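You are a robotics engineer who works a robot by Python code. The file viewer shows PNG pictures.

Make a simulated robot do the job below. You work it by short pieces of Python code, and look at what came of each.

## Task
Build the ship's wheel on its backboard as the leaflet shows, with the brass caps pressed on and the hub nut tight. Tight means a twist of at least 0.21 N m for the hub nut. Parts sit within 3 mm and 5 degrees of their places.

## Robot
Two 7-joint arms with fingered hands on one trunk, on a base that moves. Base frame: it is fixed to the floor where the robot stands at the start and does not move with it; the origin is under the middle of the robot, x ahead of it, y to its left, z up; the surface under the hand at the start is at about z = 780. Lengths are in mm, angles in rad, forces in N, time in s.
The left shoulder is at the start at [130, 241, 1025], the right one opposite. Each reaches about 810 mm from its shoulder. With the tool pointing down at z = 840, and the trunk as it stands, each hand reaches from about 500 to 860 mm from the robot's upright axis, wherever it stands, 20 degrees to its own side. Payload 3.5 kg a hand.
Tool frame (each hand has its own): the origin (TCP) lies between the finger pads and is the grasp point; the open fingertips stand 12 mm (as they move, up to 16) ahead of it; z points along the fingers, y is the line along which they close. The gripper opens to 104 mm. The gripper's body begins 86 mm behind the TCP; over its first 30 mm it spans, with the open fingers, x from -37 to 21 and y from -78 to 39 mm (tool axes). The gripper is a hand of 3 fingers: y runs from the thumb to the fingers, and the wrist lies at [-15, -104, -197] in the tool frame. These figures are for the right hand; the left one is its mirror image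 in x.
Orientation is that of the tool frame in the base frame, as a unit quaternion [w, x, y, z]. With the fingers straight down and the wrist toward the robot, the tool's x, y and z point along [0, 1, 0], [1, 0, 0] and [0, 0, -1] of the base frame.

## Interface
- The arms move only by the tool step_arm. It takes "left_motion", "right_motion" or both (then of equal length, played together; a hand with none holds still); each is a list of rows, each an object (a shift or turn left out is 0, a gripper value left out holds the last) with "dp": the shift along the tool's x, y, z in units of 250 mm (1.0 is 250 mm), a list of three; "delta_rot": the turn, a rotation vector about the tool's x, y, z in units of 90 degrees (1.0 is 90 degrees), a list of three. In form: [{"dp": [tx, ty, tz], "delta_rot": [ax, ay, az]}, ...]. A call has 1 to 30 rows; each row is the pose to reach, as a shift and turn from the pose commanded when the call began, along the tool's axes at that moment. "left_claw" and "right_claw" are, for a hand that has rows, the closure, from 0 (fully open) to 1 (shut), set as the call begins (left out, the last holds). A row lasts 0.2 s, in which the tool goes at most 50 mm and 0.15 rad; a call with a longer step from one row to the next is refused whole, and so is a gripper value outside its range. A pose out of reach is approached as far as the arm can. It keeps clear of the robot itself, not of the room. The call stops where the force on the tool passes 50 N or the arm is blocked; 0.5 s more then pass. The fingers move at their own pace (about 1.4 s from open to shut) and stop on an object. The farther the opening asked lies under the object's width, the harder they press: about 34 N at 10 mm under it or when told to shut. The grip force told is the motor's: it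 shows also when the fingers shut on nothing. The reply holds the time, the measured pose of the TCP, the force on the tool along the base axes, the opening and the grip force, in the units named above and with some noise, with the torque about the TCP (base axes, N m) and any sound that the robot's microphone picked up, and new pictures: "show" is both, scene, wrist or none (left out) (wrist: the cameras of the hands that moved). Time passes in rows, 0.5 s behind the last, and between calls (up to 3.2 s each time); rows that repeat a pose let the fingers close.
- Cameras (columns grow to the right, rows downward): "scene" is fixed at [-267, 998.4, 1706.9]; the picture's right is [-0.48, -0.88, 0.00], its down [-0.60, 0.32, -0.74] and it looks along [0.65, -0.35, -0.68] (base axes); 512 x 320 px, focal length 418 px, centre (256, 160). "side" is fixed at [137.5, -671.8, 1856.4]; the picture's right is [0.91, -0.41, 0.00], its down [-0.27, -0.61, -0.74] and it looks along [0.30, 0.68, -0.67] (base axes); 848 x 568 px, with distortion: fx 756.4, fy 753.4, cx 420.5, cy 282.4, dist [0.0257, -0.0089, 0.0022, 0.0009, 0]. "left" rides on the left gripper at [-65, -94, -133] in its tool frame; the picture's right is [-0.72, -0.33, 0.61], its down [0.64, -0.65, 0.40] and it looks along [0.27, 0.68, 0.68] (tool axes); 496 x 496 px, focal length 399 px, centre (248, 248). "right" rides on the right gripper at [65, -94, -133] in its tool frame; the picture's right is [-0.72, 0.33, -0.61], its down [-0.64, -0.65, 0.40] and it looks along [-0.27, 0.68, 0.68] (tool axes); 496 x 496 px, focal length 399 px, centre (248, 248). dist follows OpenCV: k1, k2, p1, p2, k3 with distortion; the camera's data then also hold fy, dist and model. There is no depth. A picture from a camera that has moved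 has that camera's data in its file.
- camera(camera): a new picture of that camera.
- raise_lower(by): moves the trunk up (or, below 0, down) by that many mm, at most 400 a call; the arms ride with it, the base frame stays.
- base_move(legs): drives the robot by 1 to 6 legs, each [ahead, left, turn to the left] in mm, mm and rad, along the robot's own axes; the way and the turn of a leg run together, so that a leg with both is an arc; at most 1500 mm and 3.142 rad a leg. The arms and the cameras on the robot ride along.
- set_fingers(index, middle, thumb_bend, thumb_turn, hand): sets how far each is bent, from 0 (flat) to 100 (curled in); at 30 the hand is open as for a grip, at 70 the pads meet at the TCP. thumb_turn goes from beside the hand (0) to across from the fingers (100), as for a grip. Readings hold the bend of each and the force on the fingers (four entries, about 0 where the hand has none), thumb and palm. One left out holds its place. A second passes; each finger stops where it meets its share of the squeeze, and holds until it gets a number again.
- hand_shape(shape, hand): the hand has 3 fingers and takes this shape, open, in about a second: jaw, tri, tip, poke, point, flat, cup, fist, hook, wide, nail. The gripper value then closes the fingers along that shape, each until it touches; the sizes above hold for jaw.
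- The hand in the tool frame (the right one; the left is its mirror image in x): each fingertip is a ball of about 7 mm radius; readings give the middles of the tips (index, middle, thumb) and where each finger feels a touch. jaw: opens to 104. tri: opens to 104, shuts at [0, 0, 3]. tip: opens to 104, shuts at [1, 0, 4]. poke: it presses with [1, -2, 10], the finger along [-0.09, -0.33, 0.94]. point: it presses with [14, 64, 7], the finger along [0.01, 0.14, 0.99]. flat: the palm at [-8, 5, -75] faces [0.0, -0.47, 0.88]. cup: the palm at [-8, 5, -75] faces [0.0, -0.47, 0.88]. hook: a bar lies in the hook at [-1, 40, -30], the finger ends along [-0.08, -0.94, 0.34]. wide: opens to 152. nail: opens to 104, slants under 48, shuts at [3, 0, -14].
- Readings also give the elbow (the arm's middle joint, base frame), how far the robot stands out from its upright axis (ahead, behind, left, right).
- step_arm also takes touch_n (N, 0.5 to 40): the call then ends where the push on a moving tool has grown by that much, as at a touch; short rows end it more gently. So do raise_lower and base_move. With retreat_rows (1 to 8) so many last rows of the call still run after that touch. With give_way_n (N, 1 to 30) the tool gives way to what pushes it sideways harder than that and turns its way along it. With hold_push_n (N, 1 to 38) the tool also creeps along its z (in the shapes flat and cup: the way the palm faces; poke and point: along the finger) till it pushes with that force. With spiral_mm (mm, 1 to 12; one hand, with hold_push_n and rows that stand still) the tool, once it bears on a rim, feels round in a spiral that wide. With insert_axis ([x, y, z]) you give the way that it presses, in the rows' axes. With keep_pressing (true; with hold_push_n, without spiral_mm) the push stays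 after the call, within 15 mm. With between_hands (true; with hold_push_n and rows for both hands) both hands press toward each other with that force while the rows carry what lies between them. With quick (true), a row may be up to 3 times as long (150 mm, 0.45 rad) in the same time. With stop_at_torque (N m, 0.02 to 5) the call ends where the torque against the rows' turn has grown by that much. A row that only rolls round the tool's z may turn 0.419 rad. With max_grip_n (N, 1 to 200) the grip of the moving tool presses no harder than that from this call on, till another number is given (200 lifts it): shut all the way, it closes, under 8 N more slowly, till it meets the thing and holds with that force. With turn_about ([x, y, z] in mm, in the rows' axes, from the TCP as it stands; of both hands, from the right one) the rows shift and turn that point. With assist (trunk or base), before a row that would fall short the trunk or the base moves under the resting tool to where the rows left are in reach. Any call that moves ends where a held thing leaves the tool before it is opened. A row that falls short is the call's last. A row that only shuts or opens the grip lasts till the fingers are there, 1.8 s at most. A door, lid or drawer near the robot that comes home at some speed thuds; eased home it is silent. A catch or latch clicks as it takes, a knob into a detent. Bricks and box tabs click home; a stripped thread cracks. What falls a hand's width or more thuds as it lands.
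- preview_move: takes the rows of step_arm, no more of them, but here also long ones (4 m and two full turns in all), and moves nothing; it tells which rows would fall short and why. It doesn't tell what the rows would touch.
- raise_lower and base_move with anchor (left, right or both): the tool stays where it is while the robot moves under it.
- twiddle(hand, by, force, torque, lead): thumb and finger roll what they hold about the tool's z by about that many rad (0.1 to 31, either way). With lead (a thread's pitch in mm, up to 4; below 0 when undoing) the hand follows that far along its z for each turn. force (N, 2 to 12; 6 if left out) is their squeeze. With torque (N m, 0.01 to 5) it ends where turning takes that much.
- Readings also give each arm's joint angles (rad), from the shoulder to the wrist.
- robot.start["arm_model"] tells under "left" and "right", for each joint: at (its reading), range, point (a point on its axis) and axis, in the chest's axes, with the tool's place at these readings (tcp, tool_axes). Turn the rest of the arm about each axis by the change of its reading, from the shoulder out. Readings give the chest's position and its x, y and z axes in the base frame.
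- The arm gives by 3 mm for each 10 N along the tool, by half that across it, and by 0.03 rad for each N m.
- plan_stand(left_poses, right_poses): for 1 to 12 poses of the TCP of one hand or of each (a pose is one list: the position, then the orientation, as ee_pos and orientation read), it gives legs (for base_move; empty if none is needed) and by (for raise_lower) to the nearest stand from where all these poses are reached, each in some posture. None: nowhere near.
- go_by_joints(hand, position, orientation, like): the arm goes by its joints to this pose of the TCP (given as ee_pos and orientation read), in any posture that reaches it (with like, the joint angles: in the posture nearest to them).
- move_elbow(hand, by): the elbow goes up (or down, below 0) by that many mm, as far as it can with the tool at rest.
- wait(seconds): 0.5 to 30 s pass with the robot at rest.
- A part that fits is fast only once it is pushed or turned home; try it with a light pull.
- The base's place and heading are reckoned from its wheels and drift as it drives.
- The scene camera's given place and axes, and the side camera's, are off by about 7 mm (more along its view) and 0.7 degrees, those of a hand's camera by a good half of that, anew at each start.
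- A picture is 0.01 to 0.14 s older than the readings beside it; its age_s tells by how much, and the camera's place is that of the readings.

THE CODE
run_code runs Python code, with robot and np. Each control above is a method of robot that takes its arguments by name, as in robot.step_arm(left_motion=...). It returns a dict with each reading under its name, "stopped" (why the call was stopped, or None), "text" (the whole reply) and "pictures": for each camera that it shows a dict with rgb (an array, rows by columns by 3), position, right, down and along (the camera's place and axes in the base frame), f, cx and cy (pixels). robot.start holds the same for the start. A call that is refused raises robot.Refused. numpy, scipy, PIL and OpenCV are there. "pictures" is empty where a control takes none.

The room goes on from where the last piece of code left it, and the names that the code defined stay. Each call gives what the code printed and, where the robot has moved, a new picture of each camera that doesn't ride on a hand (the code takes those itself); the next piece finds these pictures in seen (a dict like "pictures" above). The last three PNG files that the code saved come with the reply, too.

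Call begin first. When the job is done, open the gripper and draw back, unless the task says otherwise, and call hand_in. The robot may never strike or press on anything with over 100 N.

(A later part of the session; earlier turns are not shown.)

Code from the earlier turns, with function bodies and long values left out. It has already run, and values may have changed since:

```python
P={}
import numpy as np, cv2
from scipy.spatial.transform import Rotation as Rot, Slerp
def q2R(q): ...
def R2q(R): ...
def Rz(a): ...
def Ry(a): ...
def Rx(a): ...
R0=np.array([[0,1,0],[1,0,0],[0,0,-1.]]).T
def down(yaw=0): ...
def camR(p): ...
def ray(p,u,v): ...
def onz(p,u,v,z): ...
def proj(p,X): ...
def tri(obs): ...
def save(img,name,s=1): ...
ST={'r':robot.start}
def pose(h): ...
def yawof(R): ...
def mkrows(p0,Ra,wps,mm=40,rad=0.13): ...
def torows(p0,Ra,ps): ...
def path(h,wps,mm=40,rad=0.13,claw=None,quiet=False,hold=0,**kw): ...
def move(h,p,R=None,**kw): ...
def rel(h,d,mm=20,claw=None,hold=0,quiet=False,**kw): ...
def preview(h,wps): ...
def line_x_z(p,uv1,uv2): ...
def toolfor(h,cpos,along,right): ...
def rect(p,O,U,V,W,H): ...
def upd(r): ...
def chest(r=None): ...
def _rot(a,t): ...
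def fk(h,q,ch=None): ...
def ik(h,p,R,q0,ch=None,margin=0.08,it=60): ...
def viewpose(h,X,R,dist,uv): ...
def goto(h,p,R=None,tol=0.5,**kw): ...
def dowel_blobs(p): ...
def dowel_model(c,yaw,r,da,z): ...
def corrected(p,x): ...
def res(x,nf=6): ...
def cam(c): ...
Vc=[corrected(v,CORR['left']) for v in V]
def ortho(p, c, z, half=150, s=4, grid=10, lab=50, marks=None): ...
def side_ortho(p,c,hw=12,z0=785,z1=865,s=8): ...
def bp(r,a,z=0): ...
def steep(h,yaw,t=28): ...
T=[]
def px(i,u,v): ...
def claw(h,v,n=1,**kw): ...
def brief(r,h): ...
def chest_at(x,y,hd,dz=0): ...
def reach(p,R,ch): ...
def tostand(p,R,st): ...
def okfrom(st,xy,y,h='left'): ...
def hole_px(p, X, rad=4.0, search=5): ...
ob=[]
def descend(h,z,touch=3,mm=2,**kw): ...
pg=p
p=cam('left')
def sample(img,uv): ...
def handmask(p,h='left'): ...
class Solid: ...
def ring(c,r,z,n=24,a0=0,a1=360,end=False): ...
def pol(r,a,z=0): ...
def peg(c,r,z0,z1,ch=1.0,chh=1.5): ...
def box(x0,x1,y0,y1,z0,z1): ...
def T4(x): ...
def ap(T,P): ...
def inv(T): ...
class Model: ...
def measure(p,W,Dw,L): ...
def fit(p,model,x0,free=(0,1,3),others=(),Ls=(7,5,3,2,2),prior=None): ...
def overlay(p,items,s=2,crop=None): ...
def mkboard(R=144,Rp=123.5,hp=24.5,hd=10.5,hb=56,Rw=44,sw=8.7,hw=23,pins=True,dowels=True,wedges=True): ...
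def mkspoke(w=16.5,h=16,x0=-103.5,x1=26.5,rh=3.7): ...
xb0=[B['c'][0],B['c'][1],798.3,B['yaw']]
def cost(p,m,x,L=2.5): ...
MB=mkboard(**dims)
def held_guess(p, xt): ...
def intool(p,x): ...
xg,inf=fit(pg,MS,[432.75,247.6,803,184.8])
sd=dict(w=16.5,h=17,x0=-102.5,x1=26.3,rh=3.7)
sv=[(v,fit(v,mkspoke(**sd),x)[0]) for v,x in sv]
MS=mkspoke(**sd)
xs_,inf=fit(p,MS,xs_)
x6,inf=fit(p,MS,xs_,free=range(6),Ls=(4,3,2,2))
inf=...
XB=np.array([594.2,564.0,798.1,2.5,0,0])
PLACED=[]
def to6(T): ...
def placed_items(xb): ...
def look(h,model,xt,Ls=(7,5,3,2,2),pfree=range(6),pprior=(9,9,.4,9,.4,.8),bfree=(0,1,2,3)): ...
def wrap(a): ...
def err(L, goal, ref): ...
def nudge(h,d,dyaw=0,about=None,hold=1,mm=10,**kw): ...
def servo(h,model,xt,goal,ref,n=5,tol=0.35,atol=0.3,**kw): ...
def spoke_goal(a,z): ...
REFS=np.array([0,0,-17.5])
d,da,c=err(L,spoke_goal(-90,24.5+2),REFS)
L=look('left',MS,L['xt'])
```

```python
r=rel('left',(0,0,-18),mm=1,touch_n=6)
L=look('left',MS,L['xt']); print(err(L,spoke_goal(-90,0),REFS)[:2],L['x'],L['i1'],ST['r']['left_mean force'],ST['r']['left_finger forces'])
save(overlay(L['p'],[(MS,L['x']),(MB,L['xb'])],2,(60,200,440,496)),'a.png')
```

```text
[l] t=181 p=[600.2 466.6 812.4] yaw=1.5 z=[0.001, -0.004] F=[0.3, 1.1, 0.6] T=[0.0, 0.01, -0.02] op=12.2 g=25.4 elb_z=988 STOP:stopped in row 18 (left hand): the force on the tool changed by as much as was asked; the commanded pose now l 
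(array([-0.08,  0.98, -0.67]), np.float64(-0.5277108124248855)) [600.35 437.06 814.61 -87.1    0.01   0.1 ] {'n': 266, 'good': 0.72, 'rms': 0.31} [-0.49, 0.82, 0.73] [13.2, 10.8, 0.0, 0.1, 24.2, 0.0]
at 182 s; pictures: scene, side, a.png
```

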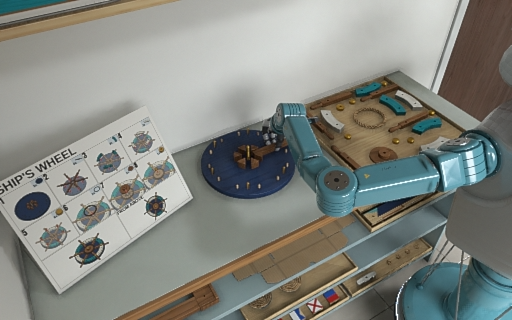

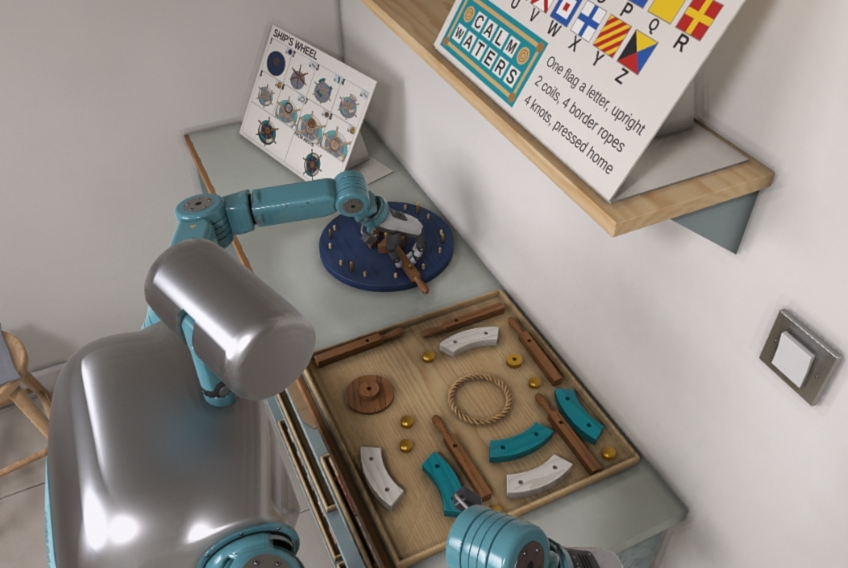

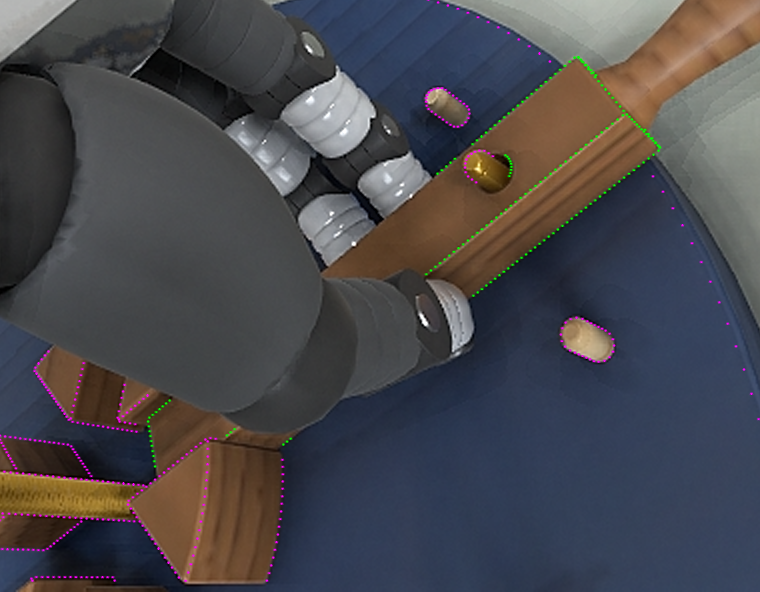

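```python
r=rel('left',(0,0,0),hold=6,hold_push_n=12); print(r['text'][:300])
L=look('left',MS,L['xt']); print(err(L,spoke_goal(-90,0),REFS)[:2],L['x'],L['i1'],ST['r']['left_mean force'],pose('left')[0])
r=claw('left',0.74,3); brief(r,'left')
r=rel('left',(0,0,45),mm=8)
upd(robot.wait(seconds=0.5)); p=cam('left')
xb,i2=fit(p,MB,XB,free=(0,1,2,3),others=[(MS,T4(XB)@T4(spoke_goal(-90,0)))]); x,i1=fit(p,MS,to6(T4(xb)@T4(spoke_goal(-90,0))),free=range(6),others=[(MB,T4(xb))],Ls=(4,3,2,2)); print(xb,to6(inv(T4(xb))@T4(x)),i1,i2)
PLACED.append((MS,spoke_goal(-90,0)))
save(overlay(p,[(MS,x),(MB,xb)],2),'a.png')
```

```text
[l] t=183 p=[599.7 467.3 811.3] yaw=1.5 z=[0.007, -0.004] F=[-0.7, 0.2, 10.8] T=[0.0, 0.09, -0.04] op=12.6 g=25.1 elb_z=989  
time_s: 183.4
left_ee_pos: [599.7, 467.3, 811.3]
left_orientation: [0.004, 0.698, 0.716, 0.001]
left_wrist_force: [-0.7, 0.2, 10.8]
left_mean force: [-1.4, 0.37, 8.94]
left_torque: [0.0, 0.09, -0.04]
left_opening: 12.6
left_gripper_force: 25.1
left_shape: jaw
left_bend: [68.0, 68.0, 64.0, 100.0]
lef
(array([-0.13,  1.04, -0.61]), np.float64(-0.527268548893403)) [601.01 438.42 814.18 -86.99  -0.02  -0.26] {'n': 269, 'good': 0.73, 'rms': 0.32} [-1.96, 0.43, 11.4] [599.7 467.3 811.4]
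[l] t=186 p=[600.4 467.  812.2] yaw=1.5 z=[0.007, -0.004] F=[0.6, 0.2, 0.1] T=[0.0, 0.01, 0.0] op=25.6 g=0.0 elb_z=987  
[l] t=188 p=[600.3 465.6 851.3] yaw=1.5 z=[-0.003, -0.0] F=[0.1, 0.6, 0.9] T=[-0.03, -0.01, 0.0] op=25.6 g=0.1 elb_z=996  
[594.98 562.15 796.04   2.4    0.     0.  ] [   0.15 -124.59   18.31  -89.76    0.21   -0.83] {'n': 244, 'good': 0.95, 'rms': 0.26} {'n': 437, 'good': 0.84, 'rms': 0.43}
at 188 s; pictures: scene, side, a.png
```

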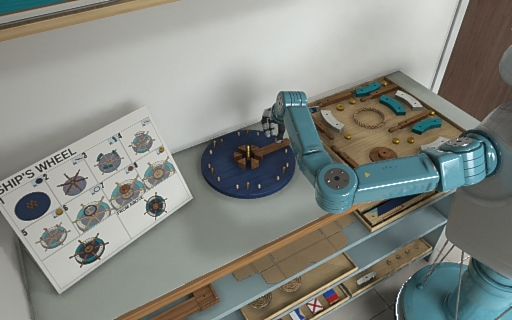

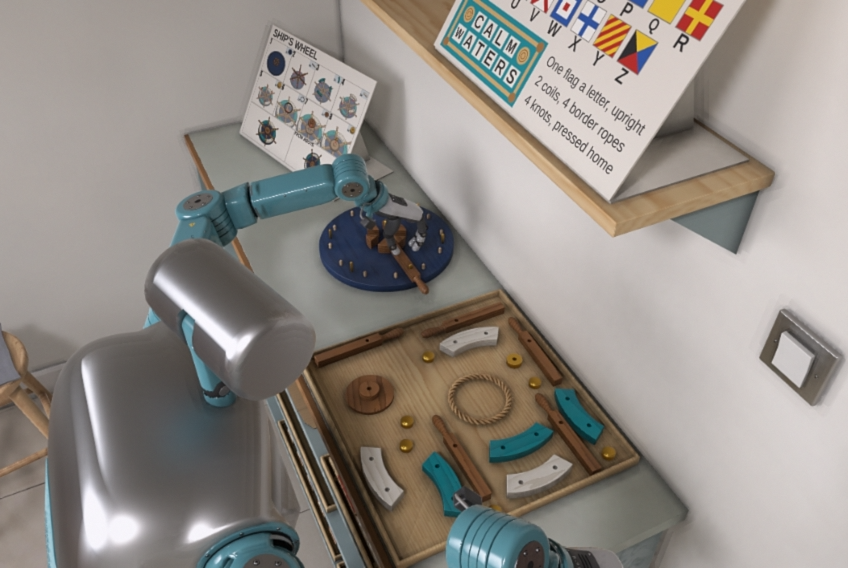

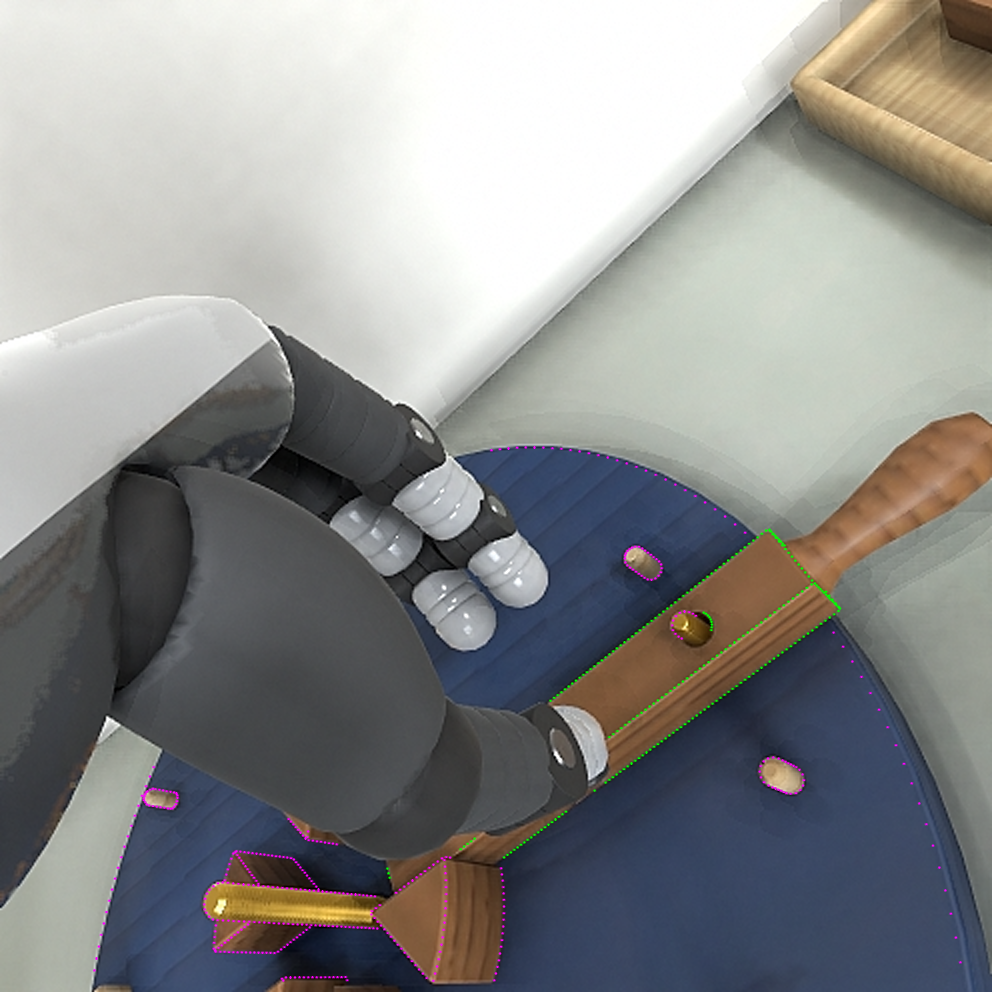

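```python
print('wall foot',onz(p,235,200,781),onz(p,375,66,781))
print('wall foot far',onz(T[3],(1240-744)/1.5,(790-744)/1.5,781), onz(Vc[0],490,38,781),onz(Vc[0],215,176,781))
sd['h']=17.8; MS=mkspoke(**sd)
def spoke_goal(a,z): return np.r_[pol(123.9,a,z+17.8),a,0,0]
REFS=np.array([0,0,-17.8]); PLACED=[(MS,spoke_goal(-90,0))]
H='left'; ZS=905
def travel(h,p,R,z=None):
    z=z or ZS; p=np.array(p,float); p0,R0_=pose(h)
    w=[((p0[0],p0[1],max(z,p0[2])),R0_),((p[0],p[1],max(z,p[2])),R),(p,R)]
    t=preview(h,w)['text']
    if 'every row' not in t: raise RuntimeError(t[:600])
    r=path(h,w[:2],quiet=True)
    if r['stopped']: raise RuntimeError(r['stopped'])
    r=goto(h,w[1][0],R,tol=2); r=goto(h,p,R,mm=25,tol=1)
    if r['stopped']: raise RuntimeError(r['stopped'])
    return r
def find(h,model,x0,Ls=(12,8,5,3,2)):
    upd(robot.wait(seconds=0.5)); p=cam(h); p['hand']=h
    best=None
    for dx,dy in [(0,0),(3,0),(-3,0),(0,3),(0,-3)]:
        x,i1=fit(p,model,np.array(list(x0)+[0]*(6-len(x0)))+[dx,dy,0,0,0,0],free=(0,1,3),Ls=Ls)
        if best is None or i1['good']>best[1]['good']: best=(x,i1)
        if i1['good']>0.85: break
    return p,best[0],best[1]
def hover_part(h,model,x0,gp,dyaw,op,tilt=None,z=832):
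    # gp: grip point in part frame (x,y); tool yaw = part yaw + dyaw
    tilt=np.eye(3) if tilt is None else tilt
    x=np.array(list(x0)+[0]*(6-len(x0)),float); claw(h,1-op/104,2)
    g=ap(T4(x),[gp[0],gp[1],0]); travel(h,(g[0],g[1],z),Rz(x[3]+dyaw)@tilt@R0)
    p,x,i1=find(h,model,x); g=ap(T4(x),[gp[0],gp[1],0]); print('part',x[:4],i1,'grip',g[:2]); brief(ST['r'],h)
    return dict(p=p,x=x,g=g,R=Rz(x[3]+dyaw)@tilt@R0,ok=i1['good']>0.7,model=model)
def grab(h,Hv,zg=800,force=25,zpre=820):
    g=Hv['g']; goto(h,(g[0],g[1],zpre),Hv['R'],mm=10); r=descend(h,zg)
    if r['stopped']: return None
    r=claw(h,1.0,3,max_grip_n=force); brief(r,h); print(r[h+'_finger forces'])
    p,x,i1=find(h,Hv['model'],Hv['x'],Ls=(10,7,5,3,2)); x,i1=fit(p,Hv['model'],x,free=range(6),Ls=(3,2,2),prior=(9,9,.4,9,.4,.8)); print('gripped',x,i1)
    return dict(p=p,x=x,xt=intool(p,x))
Hv=hover_part('left',MS,(626.5,270,804,181.5),(-30,0),90,25)
save(overlay(Hv['p'],[(MS,Hv['x'])],2),'a.png')
```

```text
wall foot [756.79 476.63 781.  ] [763.22 336.35 781.  ]
wall foot far [ 787.22 -193.08  781.  ] [760.34 487.07 781.  ] [743.28 809.3  781.  ]
part [623.79 268.78 804.   181.88] {'n': 297, 'good': 0.94, 'rms': 0.38} grip [653.77 269.76]
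[l] t=195 p=[656.5 270.8 832. ] yaw=-88.5 z=[0.002, -0.002] F=[0.3, 0.2, -0.3] T=[0.01, -0.03, 0.02] op=24.3 g=0.0 elb_z=981
at 195 s; pictures: scene, side, a.png
```

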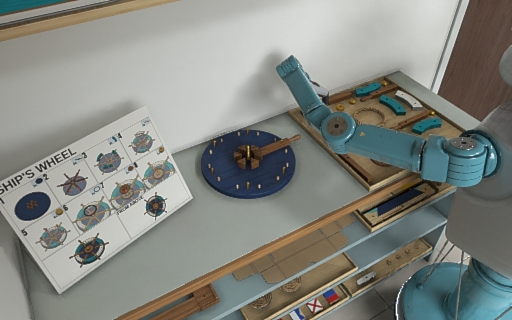

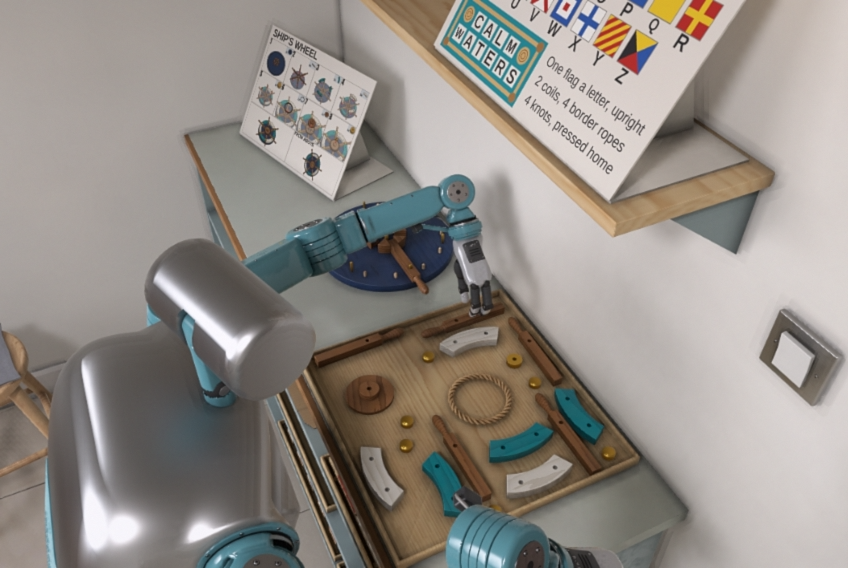

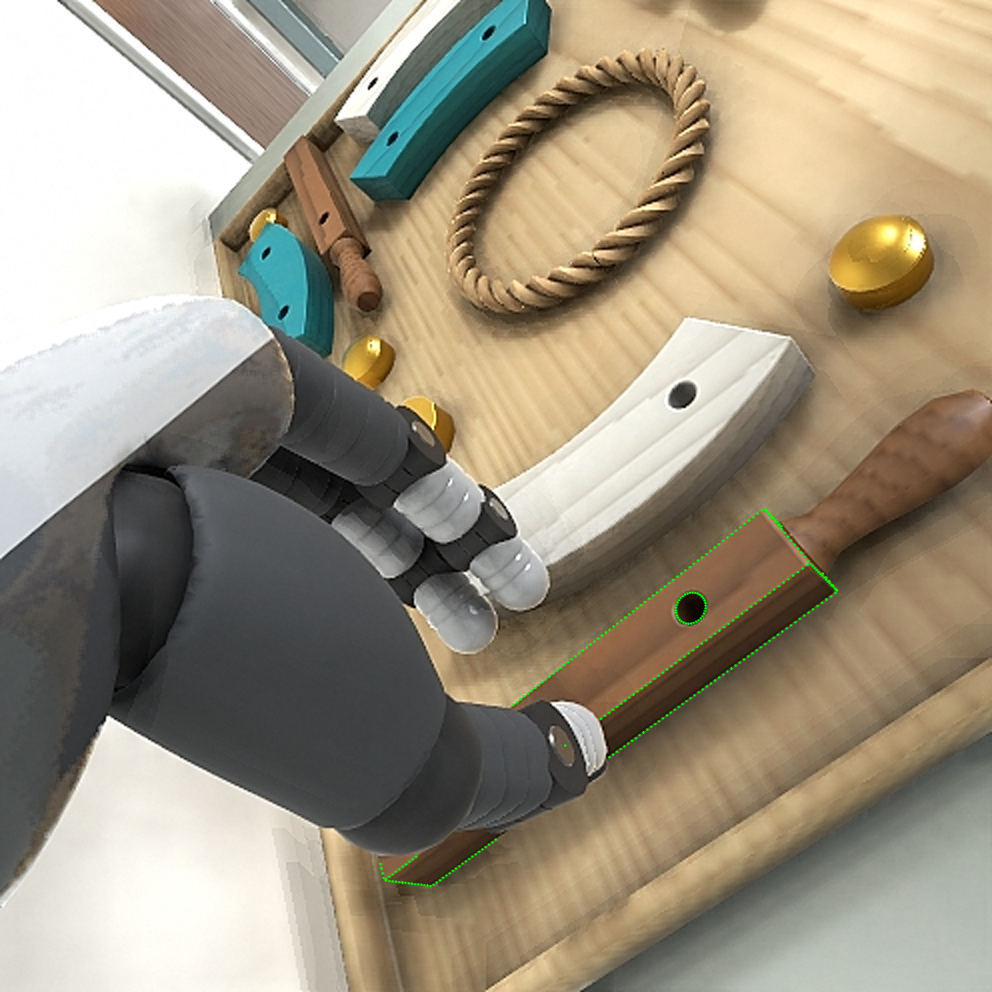

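```python
sdv=cam('side'); scv=cam('scene')
save(np.hstack([cv2.resize(sdv['rgb'][100:420,560:848],None,fx=2.5,fy=2.5,interpolation=cv2.INTER_CUBIC),cv2.resize(T[0]['rgb'][0:320,176:496],None,fx=2.5,fy=2.5,interpolation=cv2.INTER_CUBIC)]),'a.png')
print(T[0]['position'],Vc[8]['position'])
for z in (1300,1350,1394): print(z,onz(d if isinstance(d,dict) else P['side'],613,235,z),onz(P['side'],773,184,z))
print(preview('right',[((520,-420,1100),Ry(-30)@down(-5))])['text'][:100])
pr1=cam('right'); r=goto('right',(430,-300,1100),Ry(-25)@down(0)); upd(robot.wait(seconds=0.5)); pr2=cam('right')
r=goto('right',(430,-450,1100),Ry(-25)@down(10)); upd(robot.wait(seconds=0.5)); pr3=cam('right')
save(np.hstack([pr1['rgb'],pr2['rgb'],pr3['rgb']]),'b.png')
```

```text
[ 570.35  192.94 1157.15] [ 598.83  507.21 1117.21]
1300 [ 629.48 -123.47 1300.  ] [ 875.95 -118.02 1300.  ]
1350 [ 585.26 -172.75 1350.  ] [ 809.59 -167.78 1350.  ]
1394 [ 546.36 -216.11 1394.  ] [ 751.19 -211.57 1394.  ]
every row is in reach
right fingertips at the last pose, as now bent (base frame): [[572.0, -420.0,
at 201 s; pictures: scene, side, a.png, b.png
```

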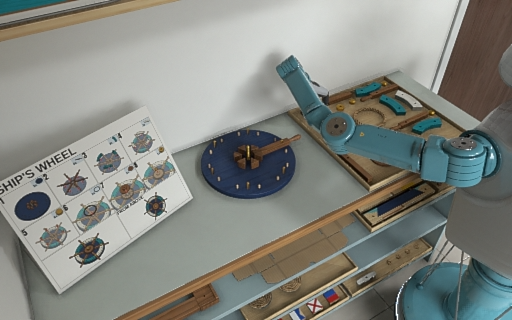

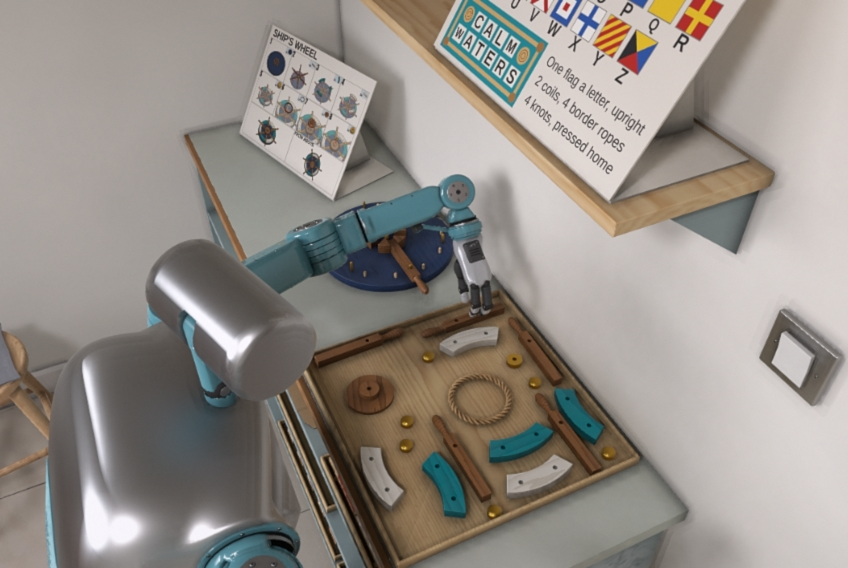

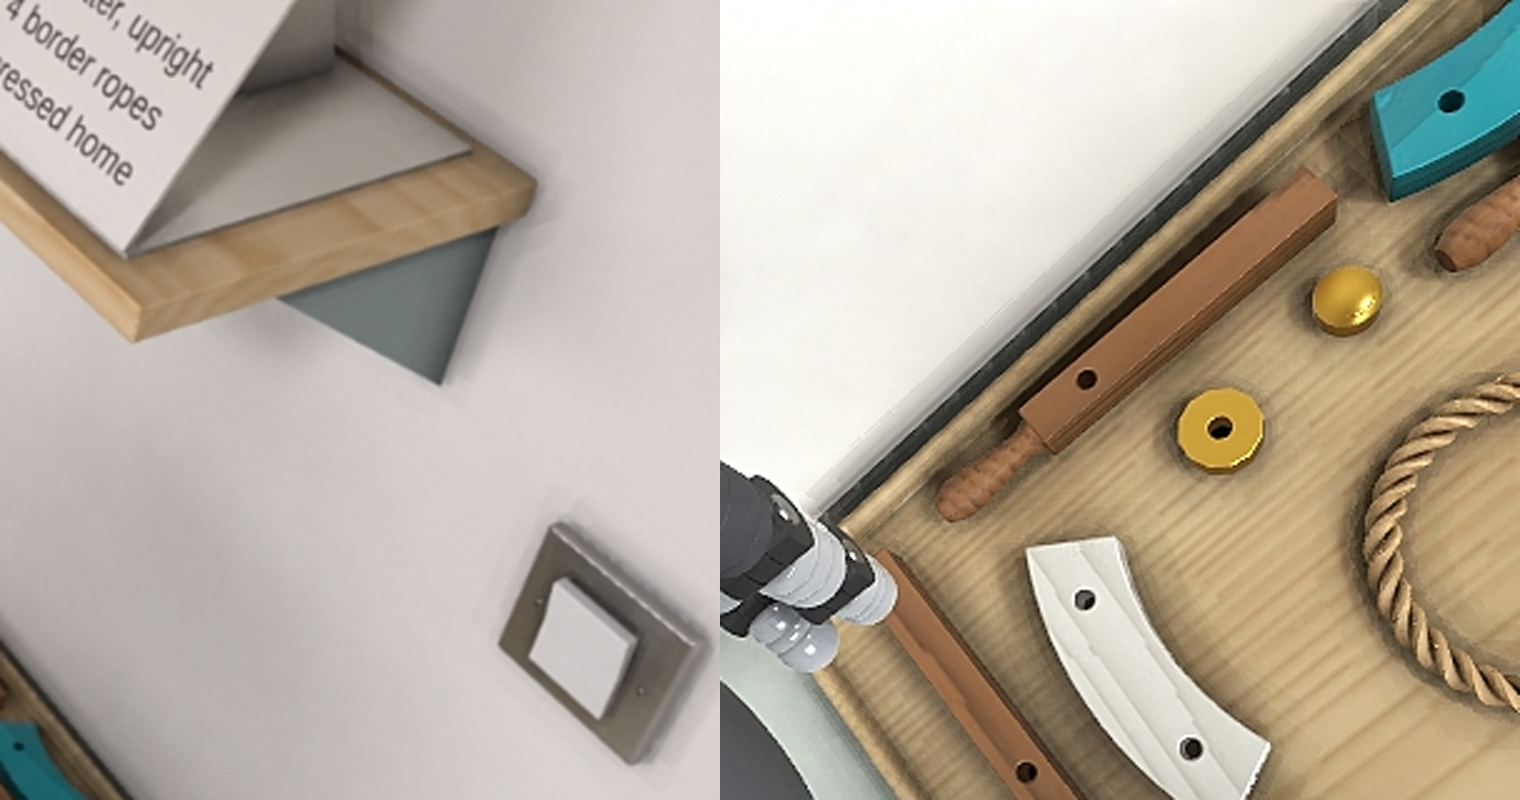

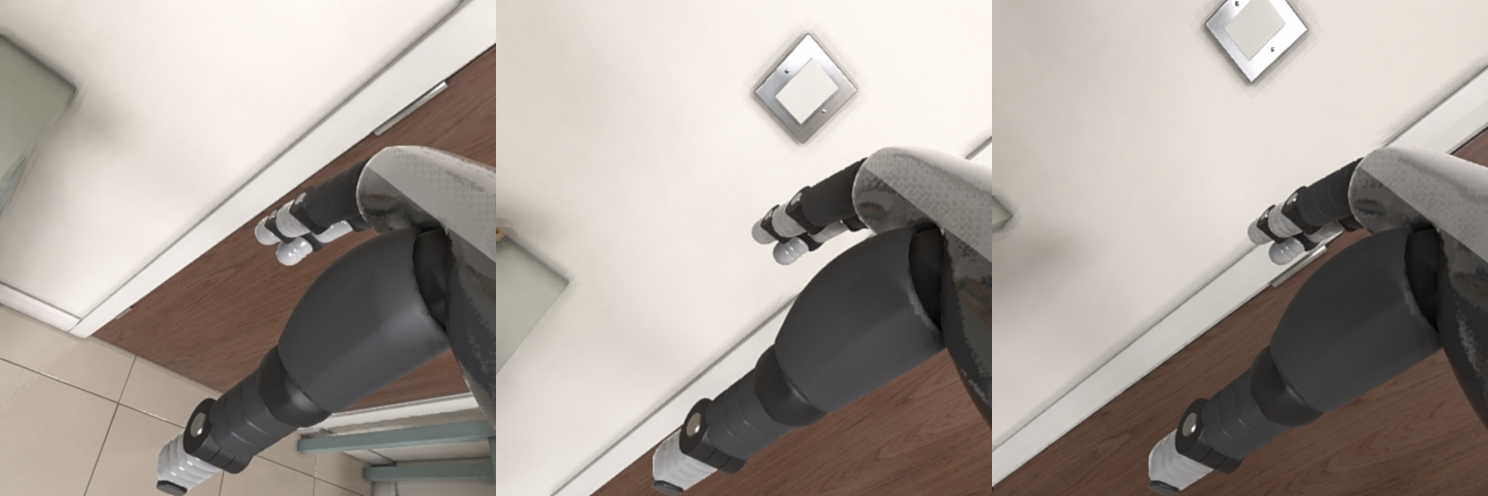

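```python
print('switch screw',tri([(pr2,824-496,110),(pr3,1273-992,49),(sdv,560+641/2.5,100+691/2.5)]))
print('switch screw2',tri([(pr2,787-496,71),(pr3,1237-992,3),(sdv,560+539/2.5,100+602/2.5)]))
print('table corner',tri([(pr1,76,88),(pr2,569-496,283),(pr3,1012-992,216),(sdv,688,512)]))
print('skirting foot',onz(pr1,0,302,0),onz(pr1,68,332,0))
print('ladder',onz(pr1,300,445,0),onz(pr1,365,475,0))
r=goto('right',(430,-400,1050),down(-10))
```

```text
switch screw (array([ 784.63, -325.84, 1194.49]), [1.8305874628498553, 2.491863176413976, 4.215331056931225])
switch screw2 (array([ 782.51, -263.98, 1194.14]), [1.090061552890149, 3.027285382324667, 4.07248494083761])
table corner (array([ 795.3 , -238.63,  772.51]), [3.027519199684445, 0.7560363573100614, 4.2446918928077455, 7.126199170739949])
skirting foot [ 783.6  -294.67    0.  ] [ 787.64 -485.66    0.  ]
ladder [  771.18 -1414.21     0.  ] [  770.66 -1784.93     0.  ]
at 204 s; pictures: scene, side
```

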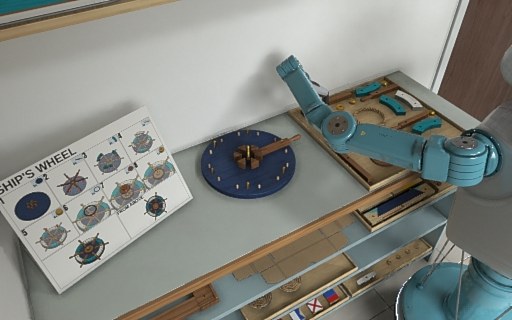

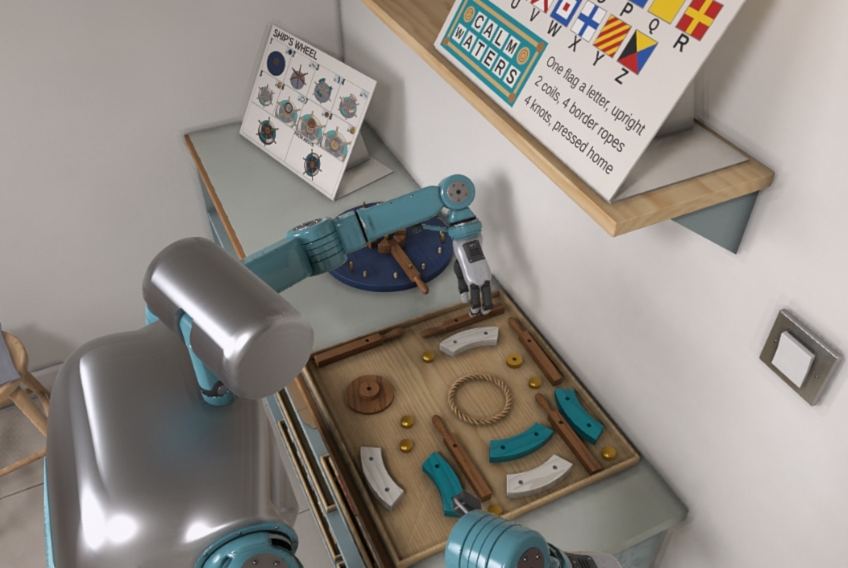

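```python
Rp_=Rz(15)@Ry(-50)@R0
claw('left',0.9,2)
travel('left',(700,470,920),Rp_,z=920); goto('left',(735,470,920),Rp_)
print(preview('left',[((800,470,920),Rp_)])['text'][:200])
r=rel('left',(55,0,0),mm=2,touch_n=1.5); tp,Rt=pose('left'); print([tp+Rt@np.array(t) for t in r['left_fingertips']], r['left_finger forces'])
rel('left',(-70,0,0))
```

```text
every row is in reach
left fingertips at the last pose, as now bent (base frame): [[811.0, 468.0, 927.0], [806.0, 484.0, 927.0], [793.0, 469.0, 909.0]]
[l] t=216 p=[750.2 470.8 918.7] yaw=14.6 z=[0.741, 0.195] F=[-1.4, -0.1, 0.2] T=[-0.01, 0.0, 0.03] op=11.0 g=0.1 elb_z=879 STOP:stopped in row 10 (left hand): the force on the tool changed by as much as was asked; the commanded pose now l 
[array([761.65, 467.48, 924.99]), array([756.87, 484.73, 924.7 ]), array([744.5 , 469.12, 906.32])] [1.5, 0.0, 0.1, 0.1, 0.1, 0.1]
[l] t=217 p=[682.3 468.5 916.9] yaw=14.5 z=[0.742, 0.199] F=[-0.6, -0.3, -0.1] T=[0.01, -0.02, 0.01] op=10.4 g=0.0 elb_z=874
at 217 s; pictures: scene, side
```

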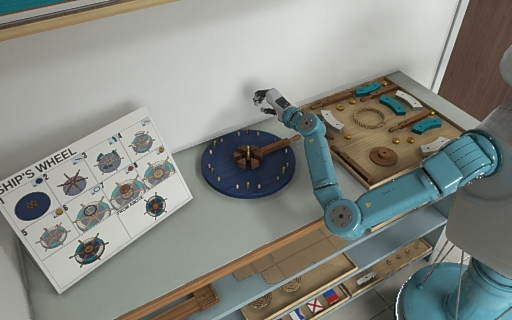

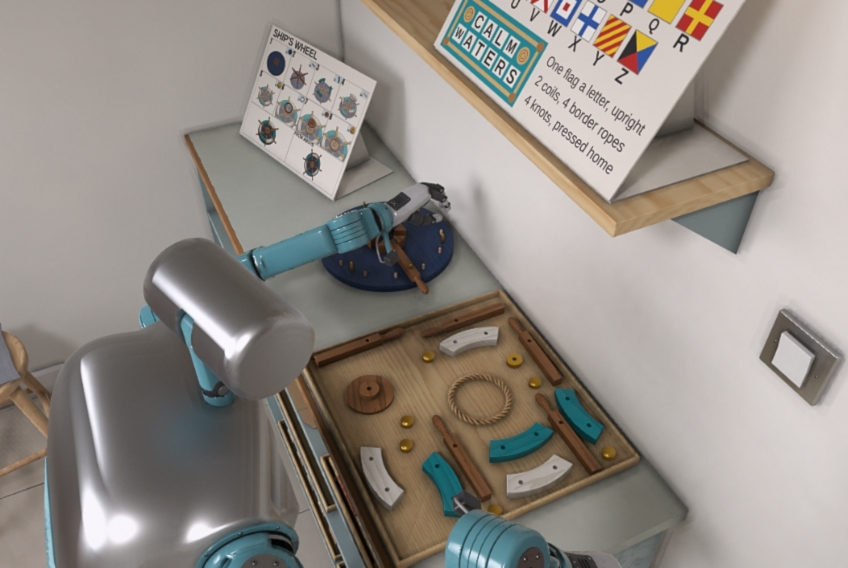

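```python
goto('left',(640,500,950),down(2.5)); claw('left',0.0,2)
travel('left',(594.3,563.5,880),down(2.5),z=930); brief(ST['r'],'left')
upd(robot.wait(seconds=0.5)); p=cam('left'); xb,i2=fit(p,MB,XB,free=(0,1,2,3),others=placed_items(XB)); print(xb,i2)
goto('left',(xb[0],xb[1],840),down(xb[3]),mm=10)
r=descend('left',815)
if not r['stopped']:
    r=claw('left',1.0,2,max_grip_n=15); brief(r,'left'); print(r['left_finger forces'],r['left_fingertips'])
    r=rel('left',Rz(2.5)@np.array([-25,0,0]),mm=1.5,touch_n=14); print(r['left_finger forces'])
    r=upd(robot.wait(seconds=0.5)); print(r['left_mean force'])
p=cam('left'); save(p['rgb'],'a.png',1.5)
```

```text
[l] t=229 p=[594.  562.3 880.9] yaw=2.4 z=[0.003, -0.003] F=[-0.5, -0.6, 0.0] T=[0.0, -0.01, 0.0] op=96.3 g=0.0 elb_z=976  
[594.23 563.76 797.22   2.55   0.     0.  ] {'n': 998, 'good': 0.95, 'rms': 0.43}
[l] t=236 p=[594.6 564.2 815.7] yaw=2.4 z=[0.003, -0.003] F=[-0.2, 0.0, -1.3] T=[-0.05, 0.02, -0.02] op=96.3 g=0.0 elb_z=961  
[l] t=237 p=[594.4 564.1 815.2] yaw=2.4 z=[0.0, -0.003] F=[0.1, -1.1, 0.2] T=[0.02, 0.03, 0.04] op=84.9 g=15.3 elb_z=961  
[9.3, 4.2, 0.0, 0.0, 13.9, 0.0] [[-6.2, 50.2, 3.5], [10.3, 50.3, 4.7], [0.6, -49.2, 2.7]]
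[l] t=241 p=[570.2 563.5 815. ] yaw=2.6 z=[0.004, -0.001] F=[3.4, 0.8, -0.3] T=[-0.02, 0.06, -0.02] op=84.7 g=15.2 elb_z=981  
[10.2, 6.5, 0.0, 0.0, 13.2, 0.1]
[3.23, 0.65, -0.41]
at 242 s; pictures: scene, side, a.png
```

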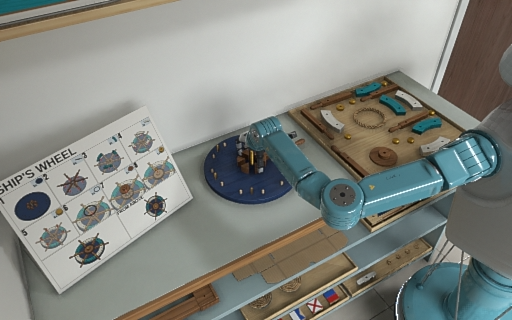

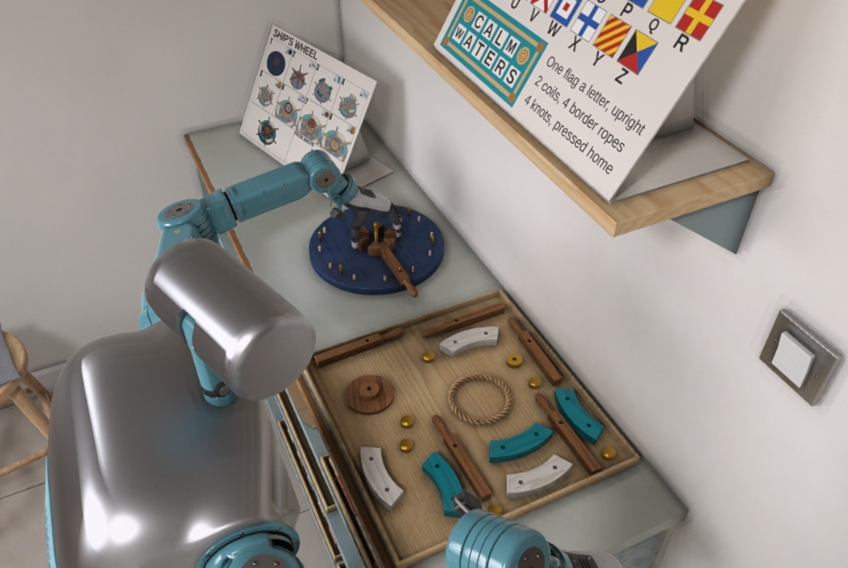

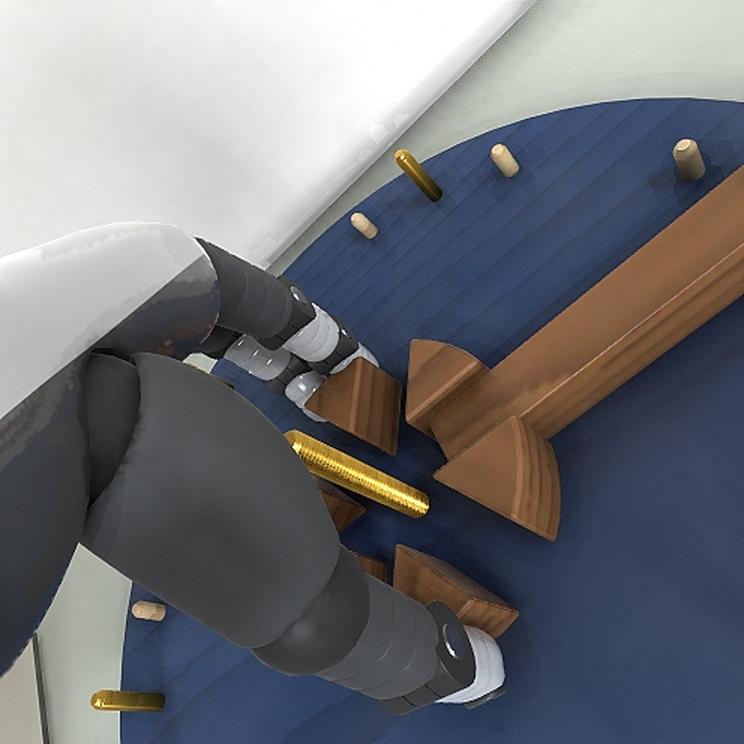

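```python
r=claw('left',0.0,3); r=rel('left',(0,0,75),mm=8)
def fitboard(h='left',extra=()):
    global XB
    upd(robot.wait(seconds=0.5)); p=cam(h); p['hand']=h
    xb,i2=fit(p,MB,XB,free=(0,1,3),others=placed_items(XB),Ls=(12,8,6,4)); xb,i2=fit(p,MB,xb,free=(0,1,2,3),others=placed_items(xb),Ls=(3,2,2)); print('board',xb[:4],i2)
    if i2['good']>0.6: XB=xb.copy()
    return p,xb
XB[:2]=[571,563.5]; p,xb=fitboard()
Hv=hover_part('left',MS,(624,269,804,181.9),(-30,0),90,25)
G=grab('left',Hv)
save(overlay(G['p'],[(MS,G['x'])],1.5),'a.png')
```

```text
[l] t=250 p=[569.7 564.7 889.3] yaw=2.6 z=[0.002, -0.004] F=[-0.9, 0.1, 1.1] T=[-0.03, 0.02, 0.02] op=96.4 g=0.0 elb_z=988  
board [570.29 564.25 797.33   2.28] {'n': 1024, 'good': 0.96, 'rms': 0.42}
part [624.11 270.18 804.   181.7 ] {'n': 308, 'good': 0.92, 'rms': 0.44} grip [654.1  271.08]
[l] t=261 p=[655.5 271.  833.7] yaw=-88.1 z=[0.004, -0.002] F=[-0.2, -0.4, -0.1] T=[-0.03, -0.03, -0.01] op=25.3 g=0.1 elb_z=966  
[l] t=265 p=[656.2 270.9 798.5] yaw=-88.3 z=[0.002, 0.0] F=[-1.1, -0.6, 0.9] T=[-0.01, -0.04, 0.01] op=25.3 g=0.1 elb_z=950  
[l] t=266 p=[656.3 270.7 798.6] yaw=-88.3 z=[0.002, 0.0] F=[-0.6, -0.2, -0.2] T=[-0.01, 0.0, 0.01] op=11.7 g=25.0 elb_z=950  
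[14.4, 9.5, 0.1, 0.1, 23.9, 0.0]
gripped [625.38 273.53 803.16 177.61   0.05  -0.24] {'n': 253, 'good': 0.9, 'rms': 0.32}
at 267 s; pictures: scene, side, a.png
```

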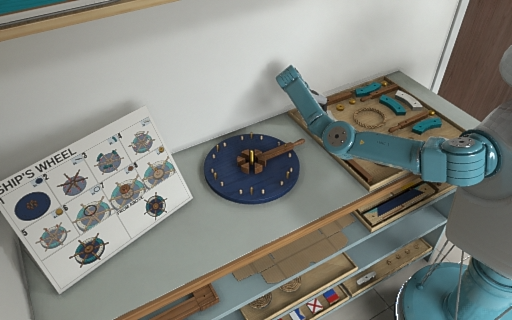

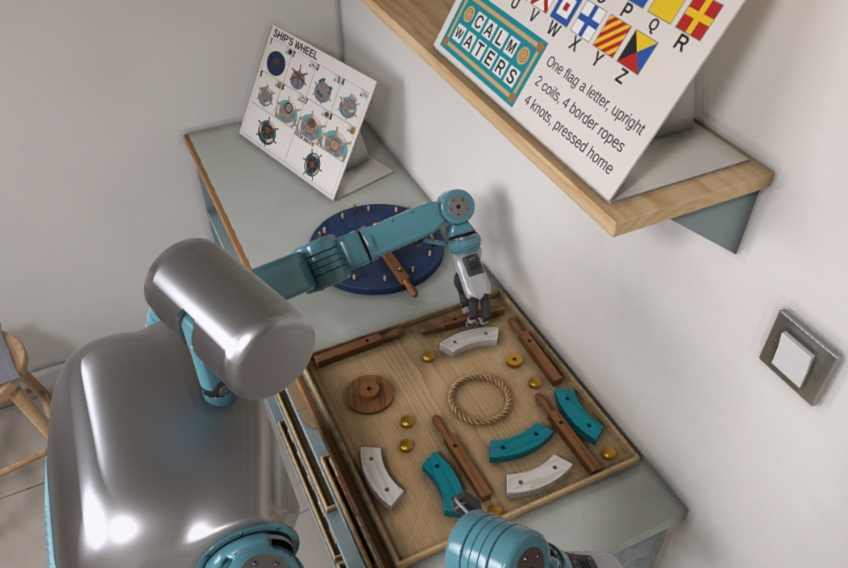

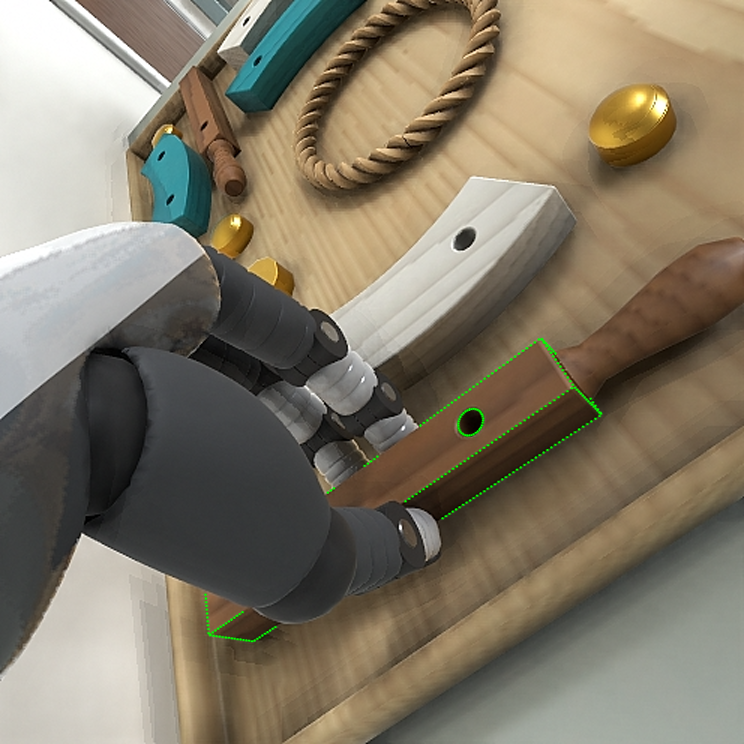

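```python
def lift(h,dz=30):
    r=rel(h,(0,0,dz),mm=6,quiet=True)
    if r['stopped']: raise RuntimeError(r['stopped'])
    return r
def toolpose_for(xt,goal,Rt=None):
    # keep the tool's tilt; turn about the vertical only
    p0,Ra=pose(H); Tt=np.eye(4);Tt[:3,:3]=Ra;Tt[:3,3]=p0; Tn=Tt@xt; Tg=T4(XB)@T4(goal)
    da=wrap(to6(Tg)[3]-to6(Tn)[3]); R1=Rz(da)@(Ra if Rt is None else Rt)
    return Tg[:3,3]-R1@xt[:3,3],R1
def servo(h,model,xt,goal,ref,n=6,tol=0.5,atol=0.4,ztol=1.3,**kw):
    global XB
    for i in range(n):
        L=look(h,model,xt,**kw); d,da,c=err(L,goal,ref)
        print(' err',d,round(da,2),'tilt',L['x'][4:],L['i1']['good'],L['i2']['good'],L['i2']['n'],'board',L['xb'][:4])
        if L['i1']['good']<0.5 or L['i2']['good']<0.5: print('bad fit'); L['ok']=False; return L
        xt=L['xt']; XB=L['xb'].copy()
        if np.hypot(*d[:2])<tol and abs(da)<atol and abs(d[2])<ztol: L['ok']=True; return L
        if i==n-1: break
        k=1 if np.linalg.norm(d)>2.5 else 0.7
        r=nudge(h,d*k,da*(1 if abs(da)>1 else 0.7),c)
    L['ok']=np.hypot(*d[:2])<0.9 and abs(da)<0.7; return L
def bring(h,model,xt,goal,dz):
    g=np.array(goal,float); g[2]+=dz; t,R=toolpose_for(xt,g); travel(h,t,R); brief(ST['r'],h)
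lift('left'); a=-150
bring('left',MS,G['xt'],spoke_goal(a,24.5),14)
L=servo('left',MS,G['xt'],spoke_goal(a,24.5+3),REFS)
save(overlay(L['p'],[(MS,L['x']),(MB,L['xb'])],2,(40,130,496,496)),'a.png')
```

```text
[l] t=274 p=[493.9 511.3 850.2] yaw=-53.9 z=[0.001, -0.008] F=[0.4, 0.1, -0.1] T=[0.01, -0.04, -0.03] op=12.1 g=25.2 elb_z=990  
 err [ -2.33   4.37 -11.3 ] -4.09 tilt [0.55 1.03] 0.81 0.9 484 board [569.69 563.34 798.07   2.19]
 err [-1.15  0.42 -1.01] 0.09 tilt [0.46 0.57] 0.78 0.93 445 board [568.88 564.13 796.74   2.29]
 err [-0.37 -0.07 -0.99] 0.03 tilt [0.44 0.34] 0.79 0.9 455 board [569.26 563.01 796.67   2.17]
at 277 s; pictures: scene, side, a.png
```

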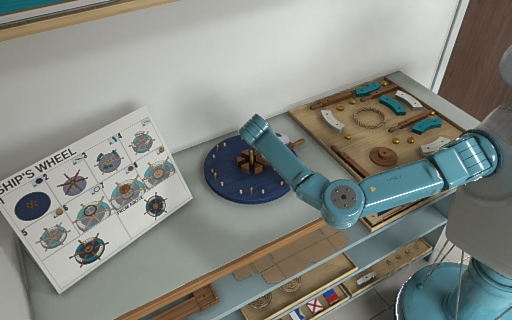

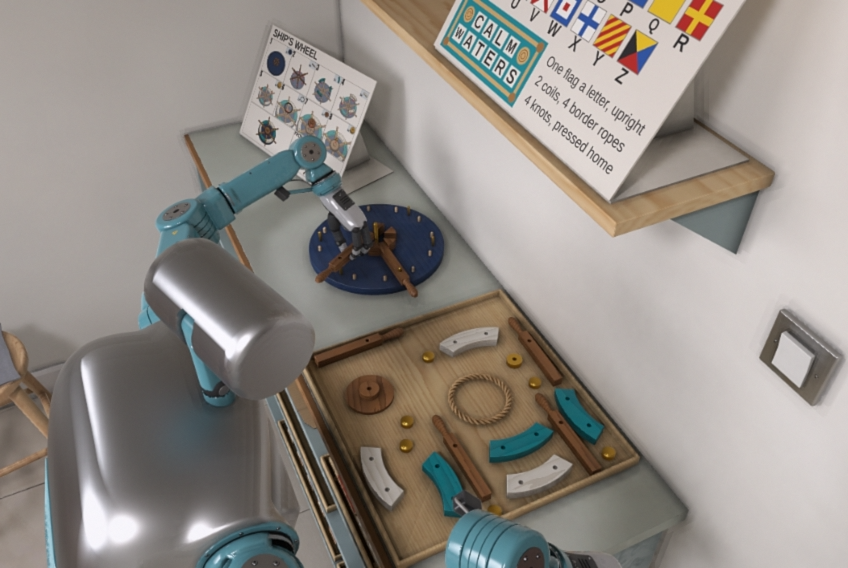

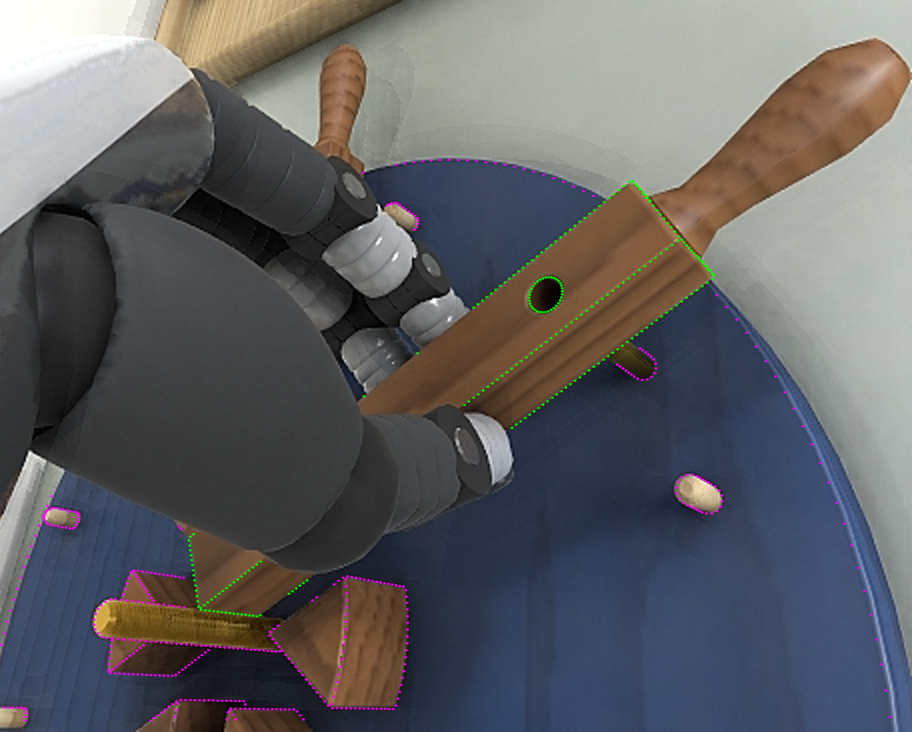

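```python
def insert_spoke(h,L,a):
    d,da,c=err(L,spoke_goal(a,0),REFS)
    r=rel(h,(0,0,d[2]+14),mm=1,touch_n=3,quiet=True)
    L=look(h,MS,L['xt']); d,da,c=err(L,spoke_goal(a,0),REFS); print(' mid',d,round(da,2),L['x'][4:],L['i1']['good'],ST['r'][h+'_mean force'],'STOP' if r['stopped'] else '')
    if r['stopped'] or d[2]<-18 or abs(L['x'][4])>3: L['ok']=False; return L
    nudge(h,np.r_[d[:2]*0.5,0],da*0.5,c,hold=0)
    r=rel(h,(0,0,d[2]-4),mm=1,touch_n=6,quiet=True)
    L=look(h,MS,L['xt']); d,da,c=err(L,spoke_goal(a,0),REFS); print(' end',d,round(da,2),L['x'][4:],L['i1']['good'],pose(h)[0],ST['r'][h+'_mean force'],'STOP' if r['stopped'] else '')
    L['ok']=abs(d[2])<2 and abs(L['x'][4])<2; return L
def release(h,model,goal,op=27,up=45,press=8):
    if press: rel(h,(0,0,0),hold=3,hold_push_n=press,quiet=True)
    claw(h,1-op/104,3); rel(h,(0,0,up),mm=6,quiet=True)
    PLACED.append((model,np.array(goal))); p,xb=fitboard(h)
    x,i1=fit(p,model,to6(T4(xb)@T4(goal)),free=range(6),others=[(MB,T4(xb))],Ls=(4,3,2,2),prior=(9,9,1,9,1,1)); print('placed',to6(inv(T4(xb))@T4(x)),'goal',np.array(goal)[:4],i1)
    return overlay(p,[(model,x),(MB,xb)],1.5)
L=insert_spoke('left',L,a)
if L['ok']: save(release('left',MS,spoke_goal(a,0)),'a.png')
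```

```text
mid [ -0.3   -0.31 -12.74] -0.5 [0.46 1.54] 0.79 [-0.71, 1.0, 0.61] 
 end [ 0.83 -0.43 -0.3 ] 0.6 [0.07 2.09] 0.76 [490.9 514.5 810.8] [1.61, -1.02, 1.07] STOP
board [570.55 564.52 797.03   2.17] {'n': 485, 'good': 0.9, 'rms': 0.41}
placed [-108.18  -60.01   20.09 -149.28    1.6     2.39] goal [-107.3   -61.95   17.8  -150.  ] {'n': 230, 'good': 0.97, 'rms': 0.27}
at 292 s; pictures: scene, side, a.png
```

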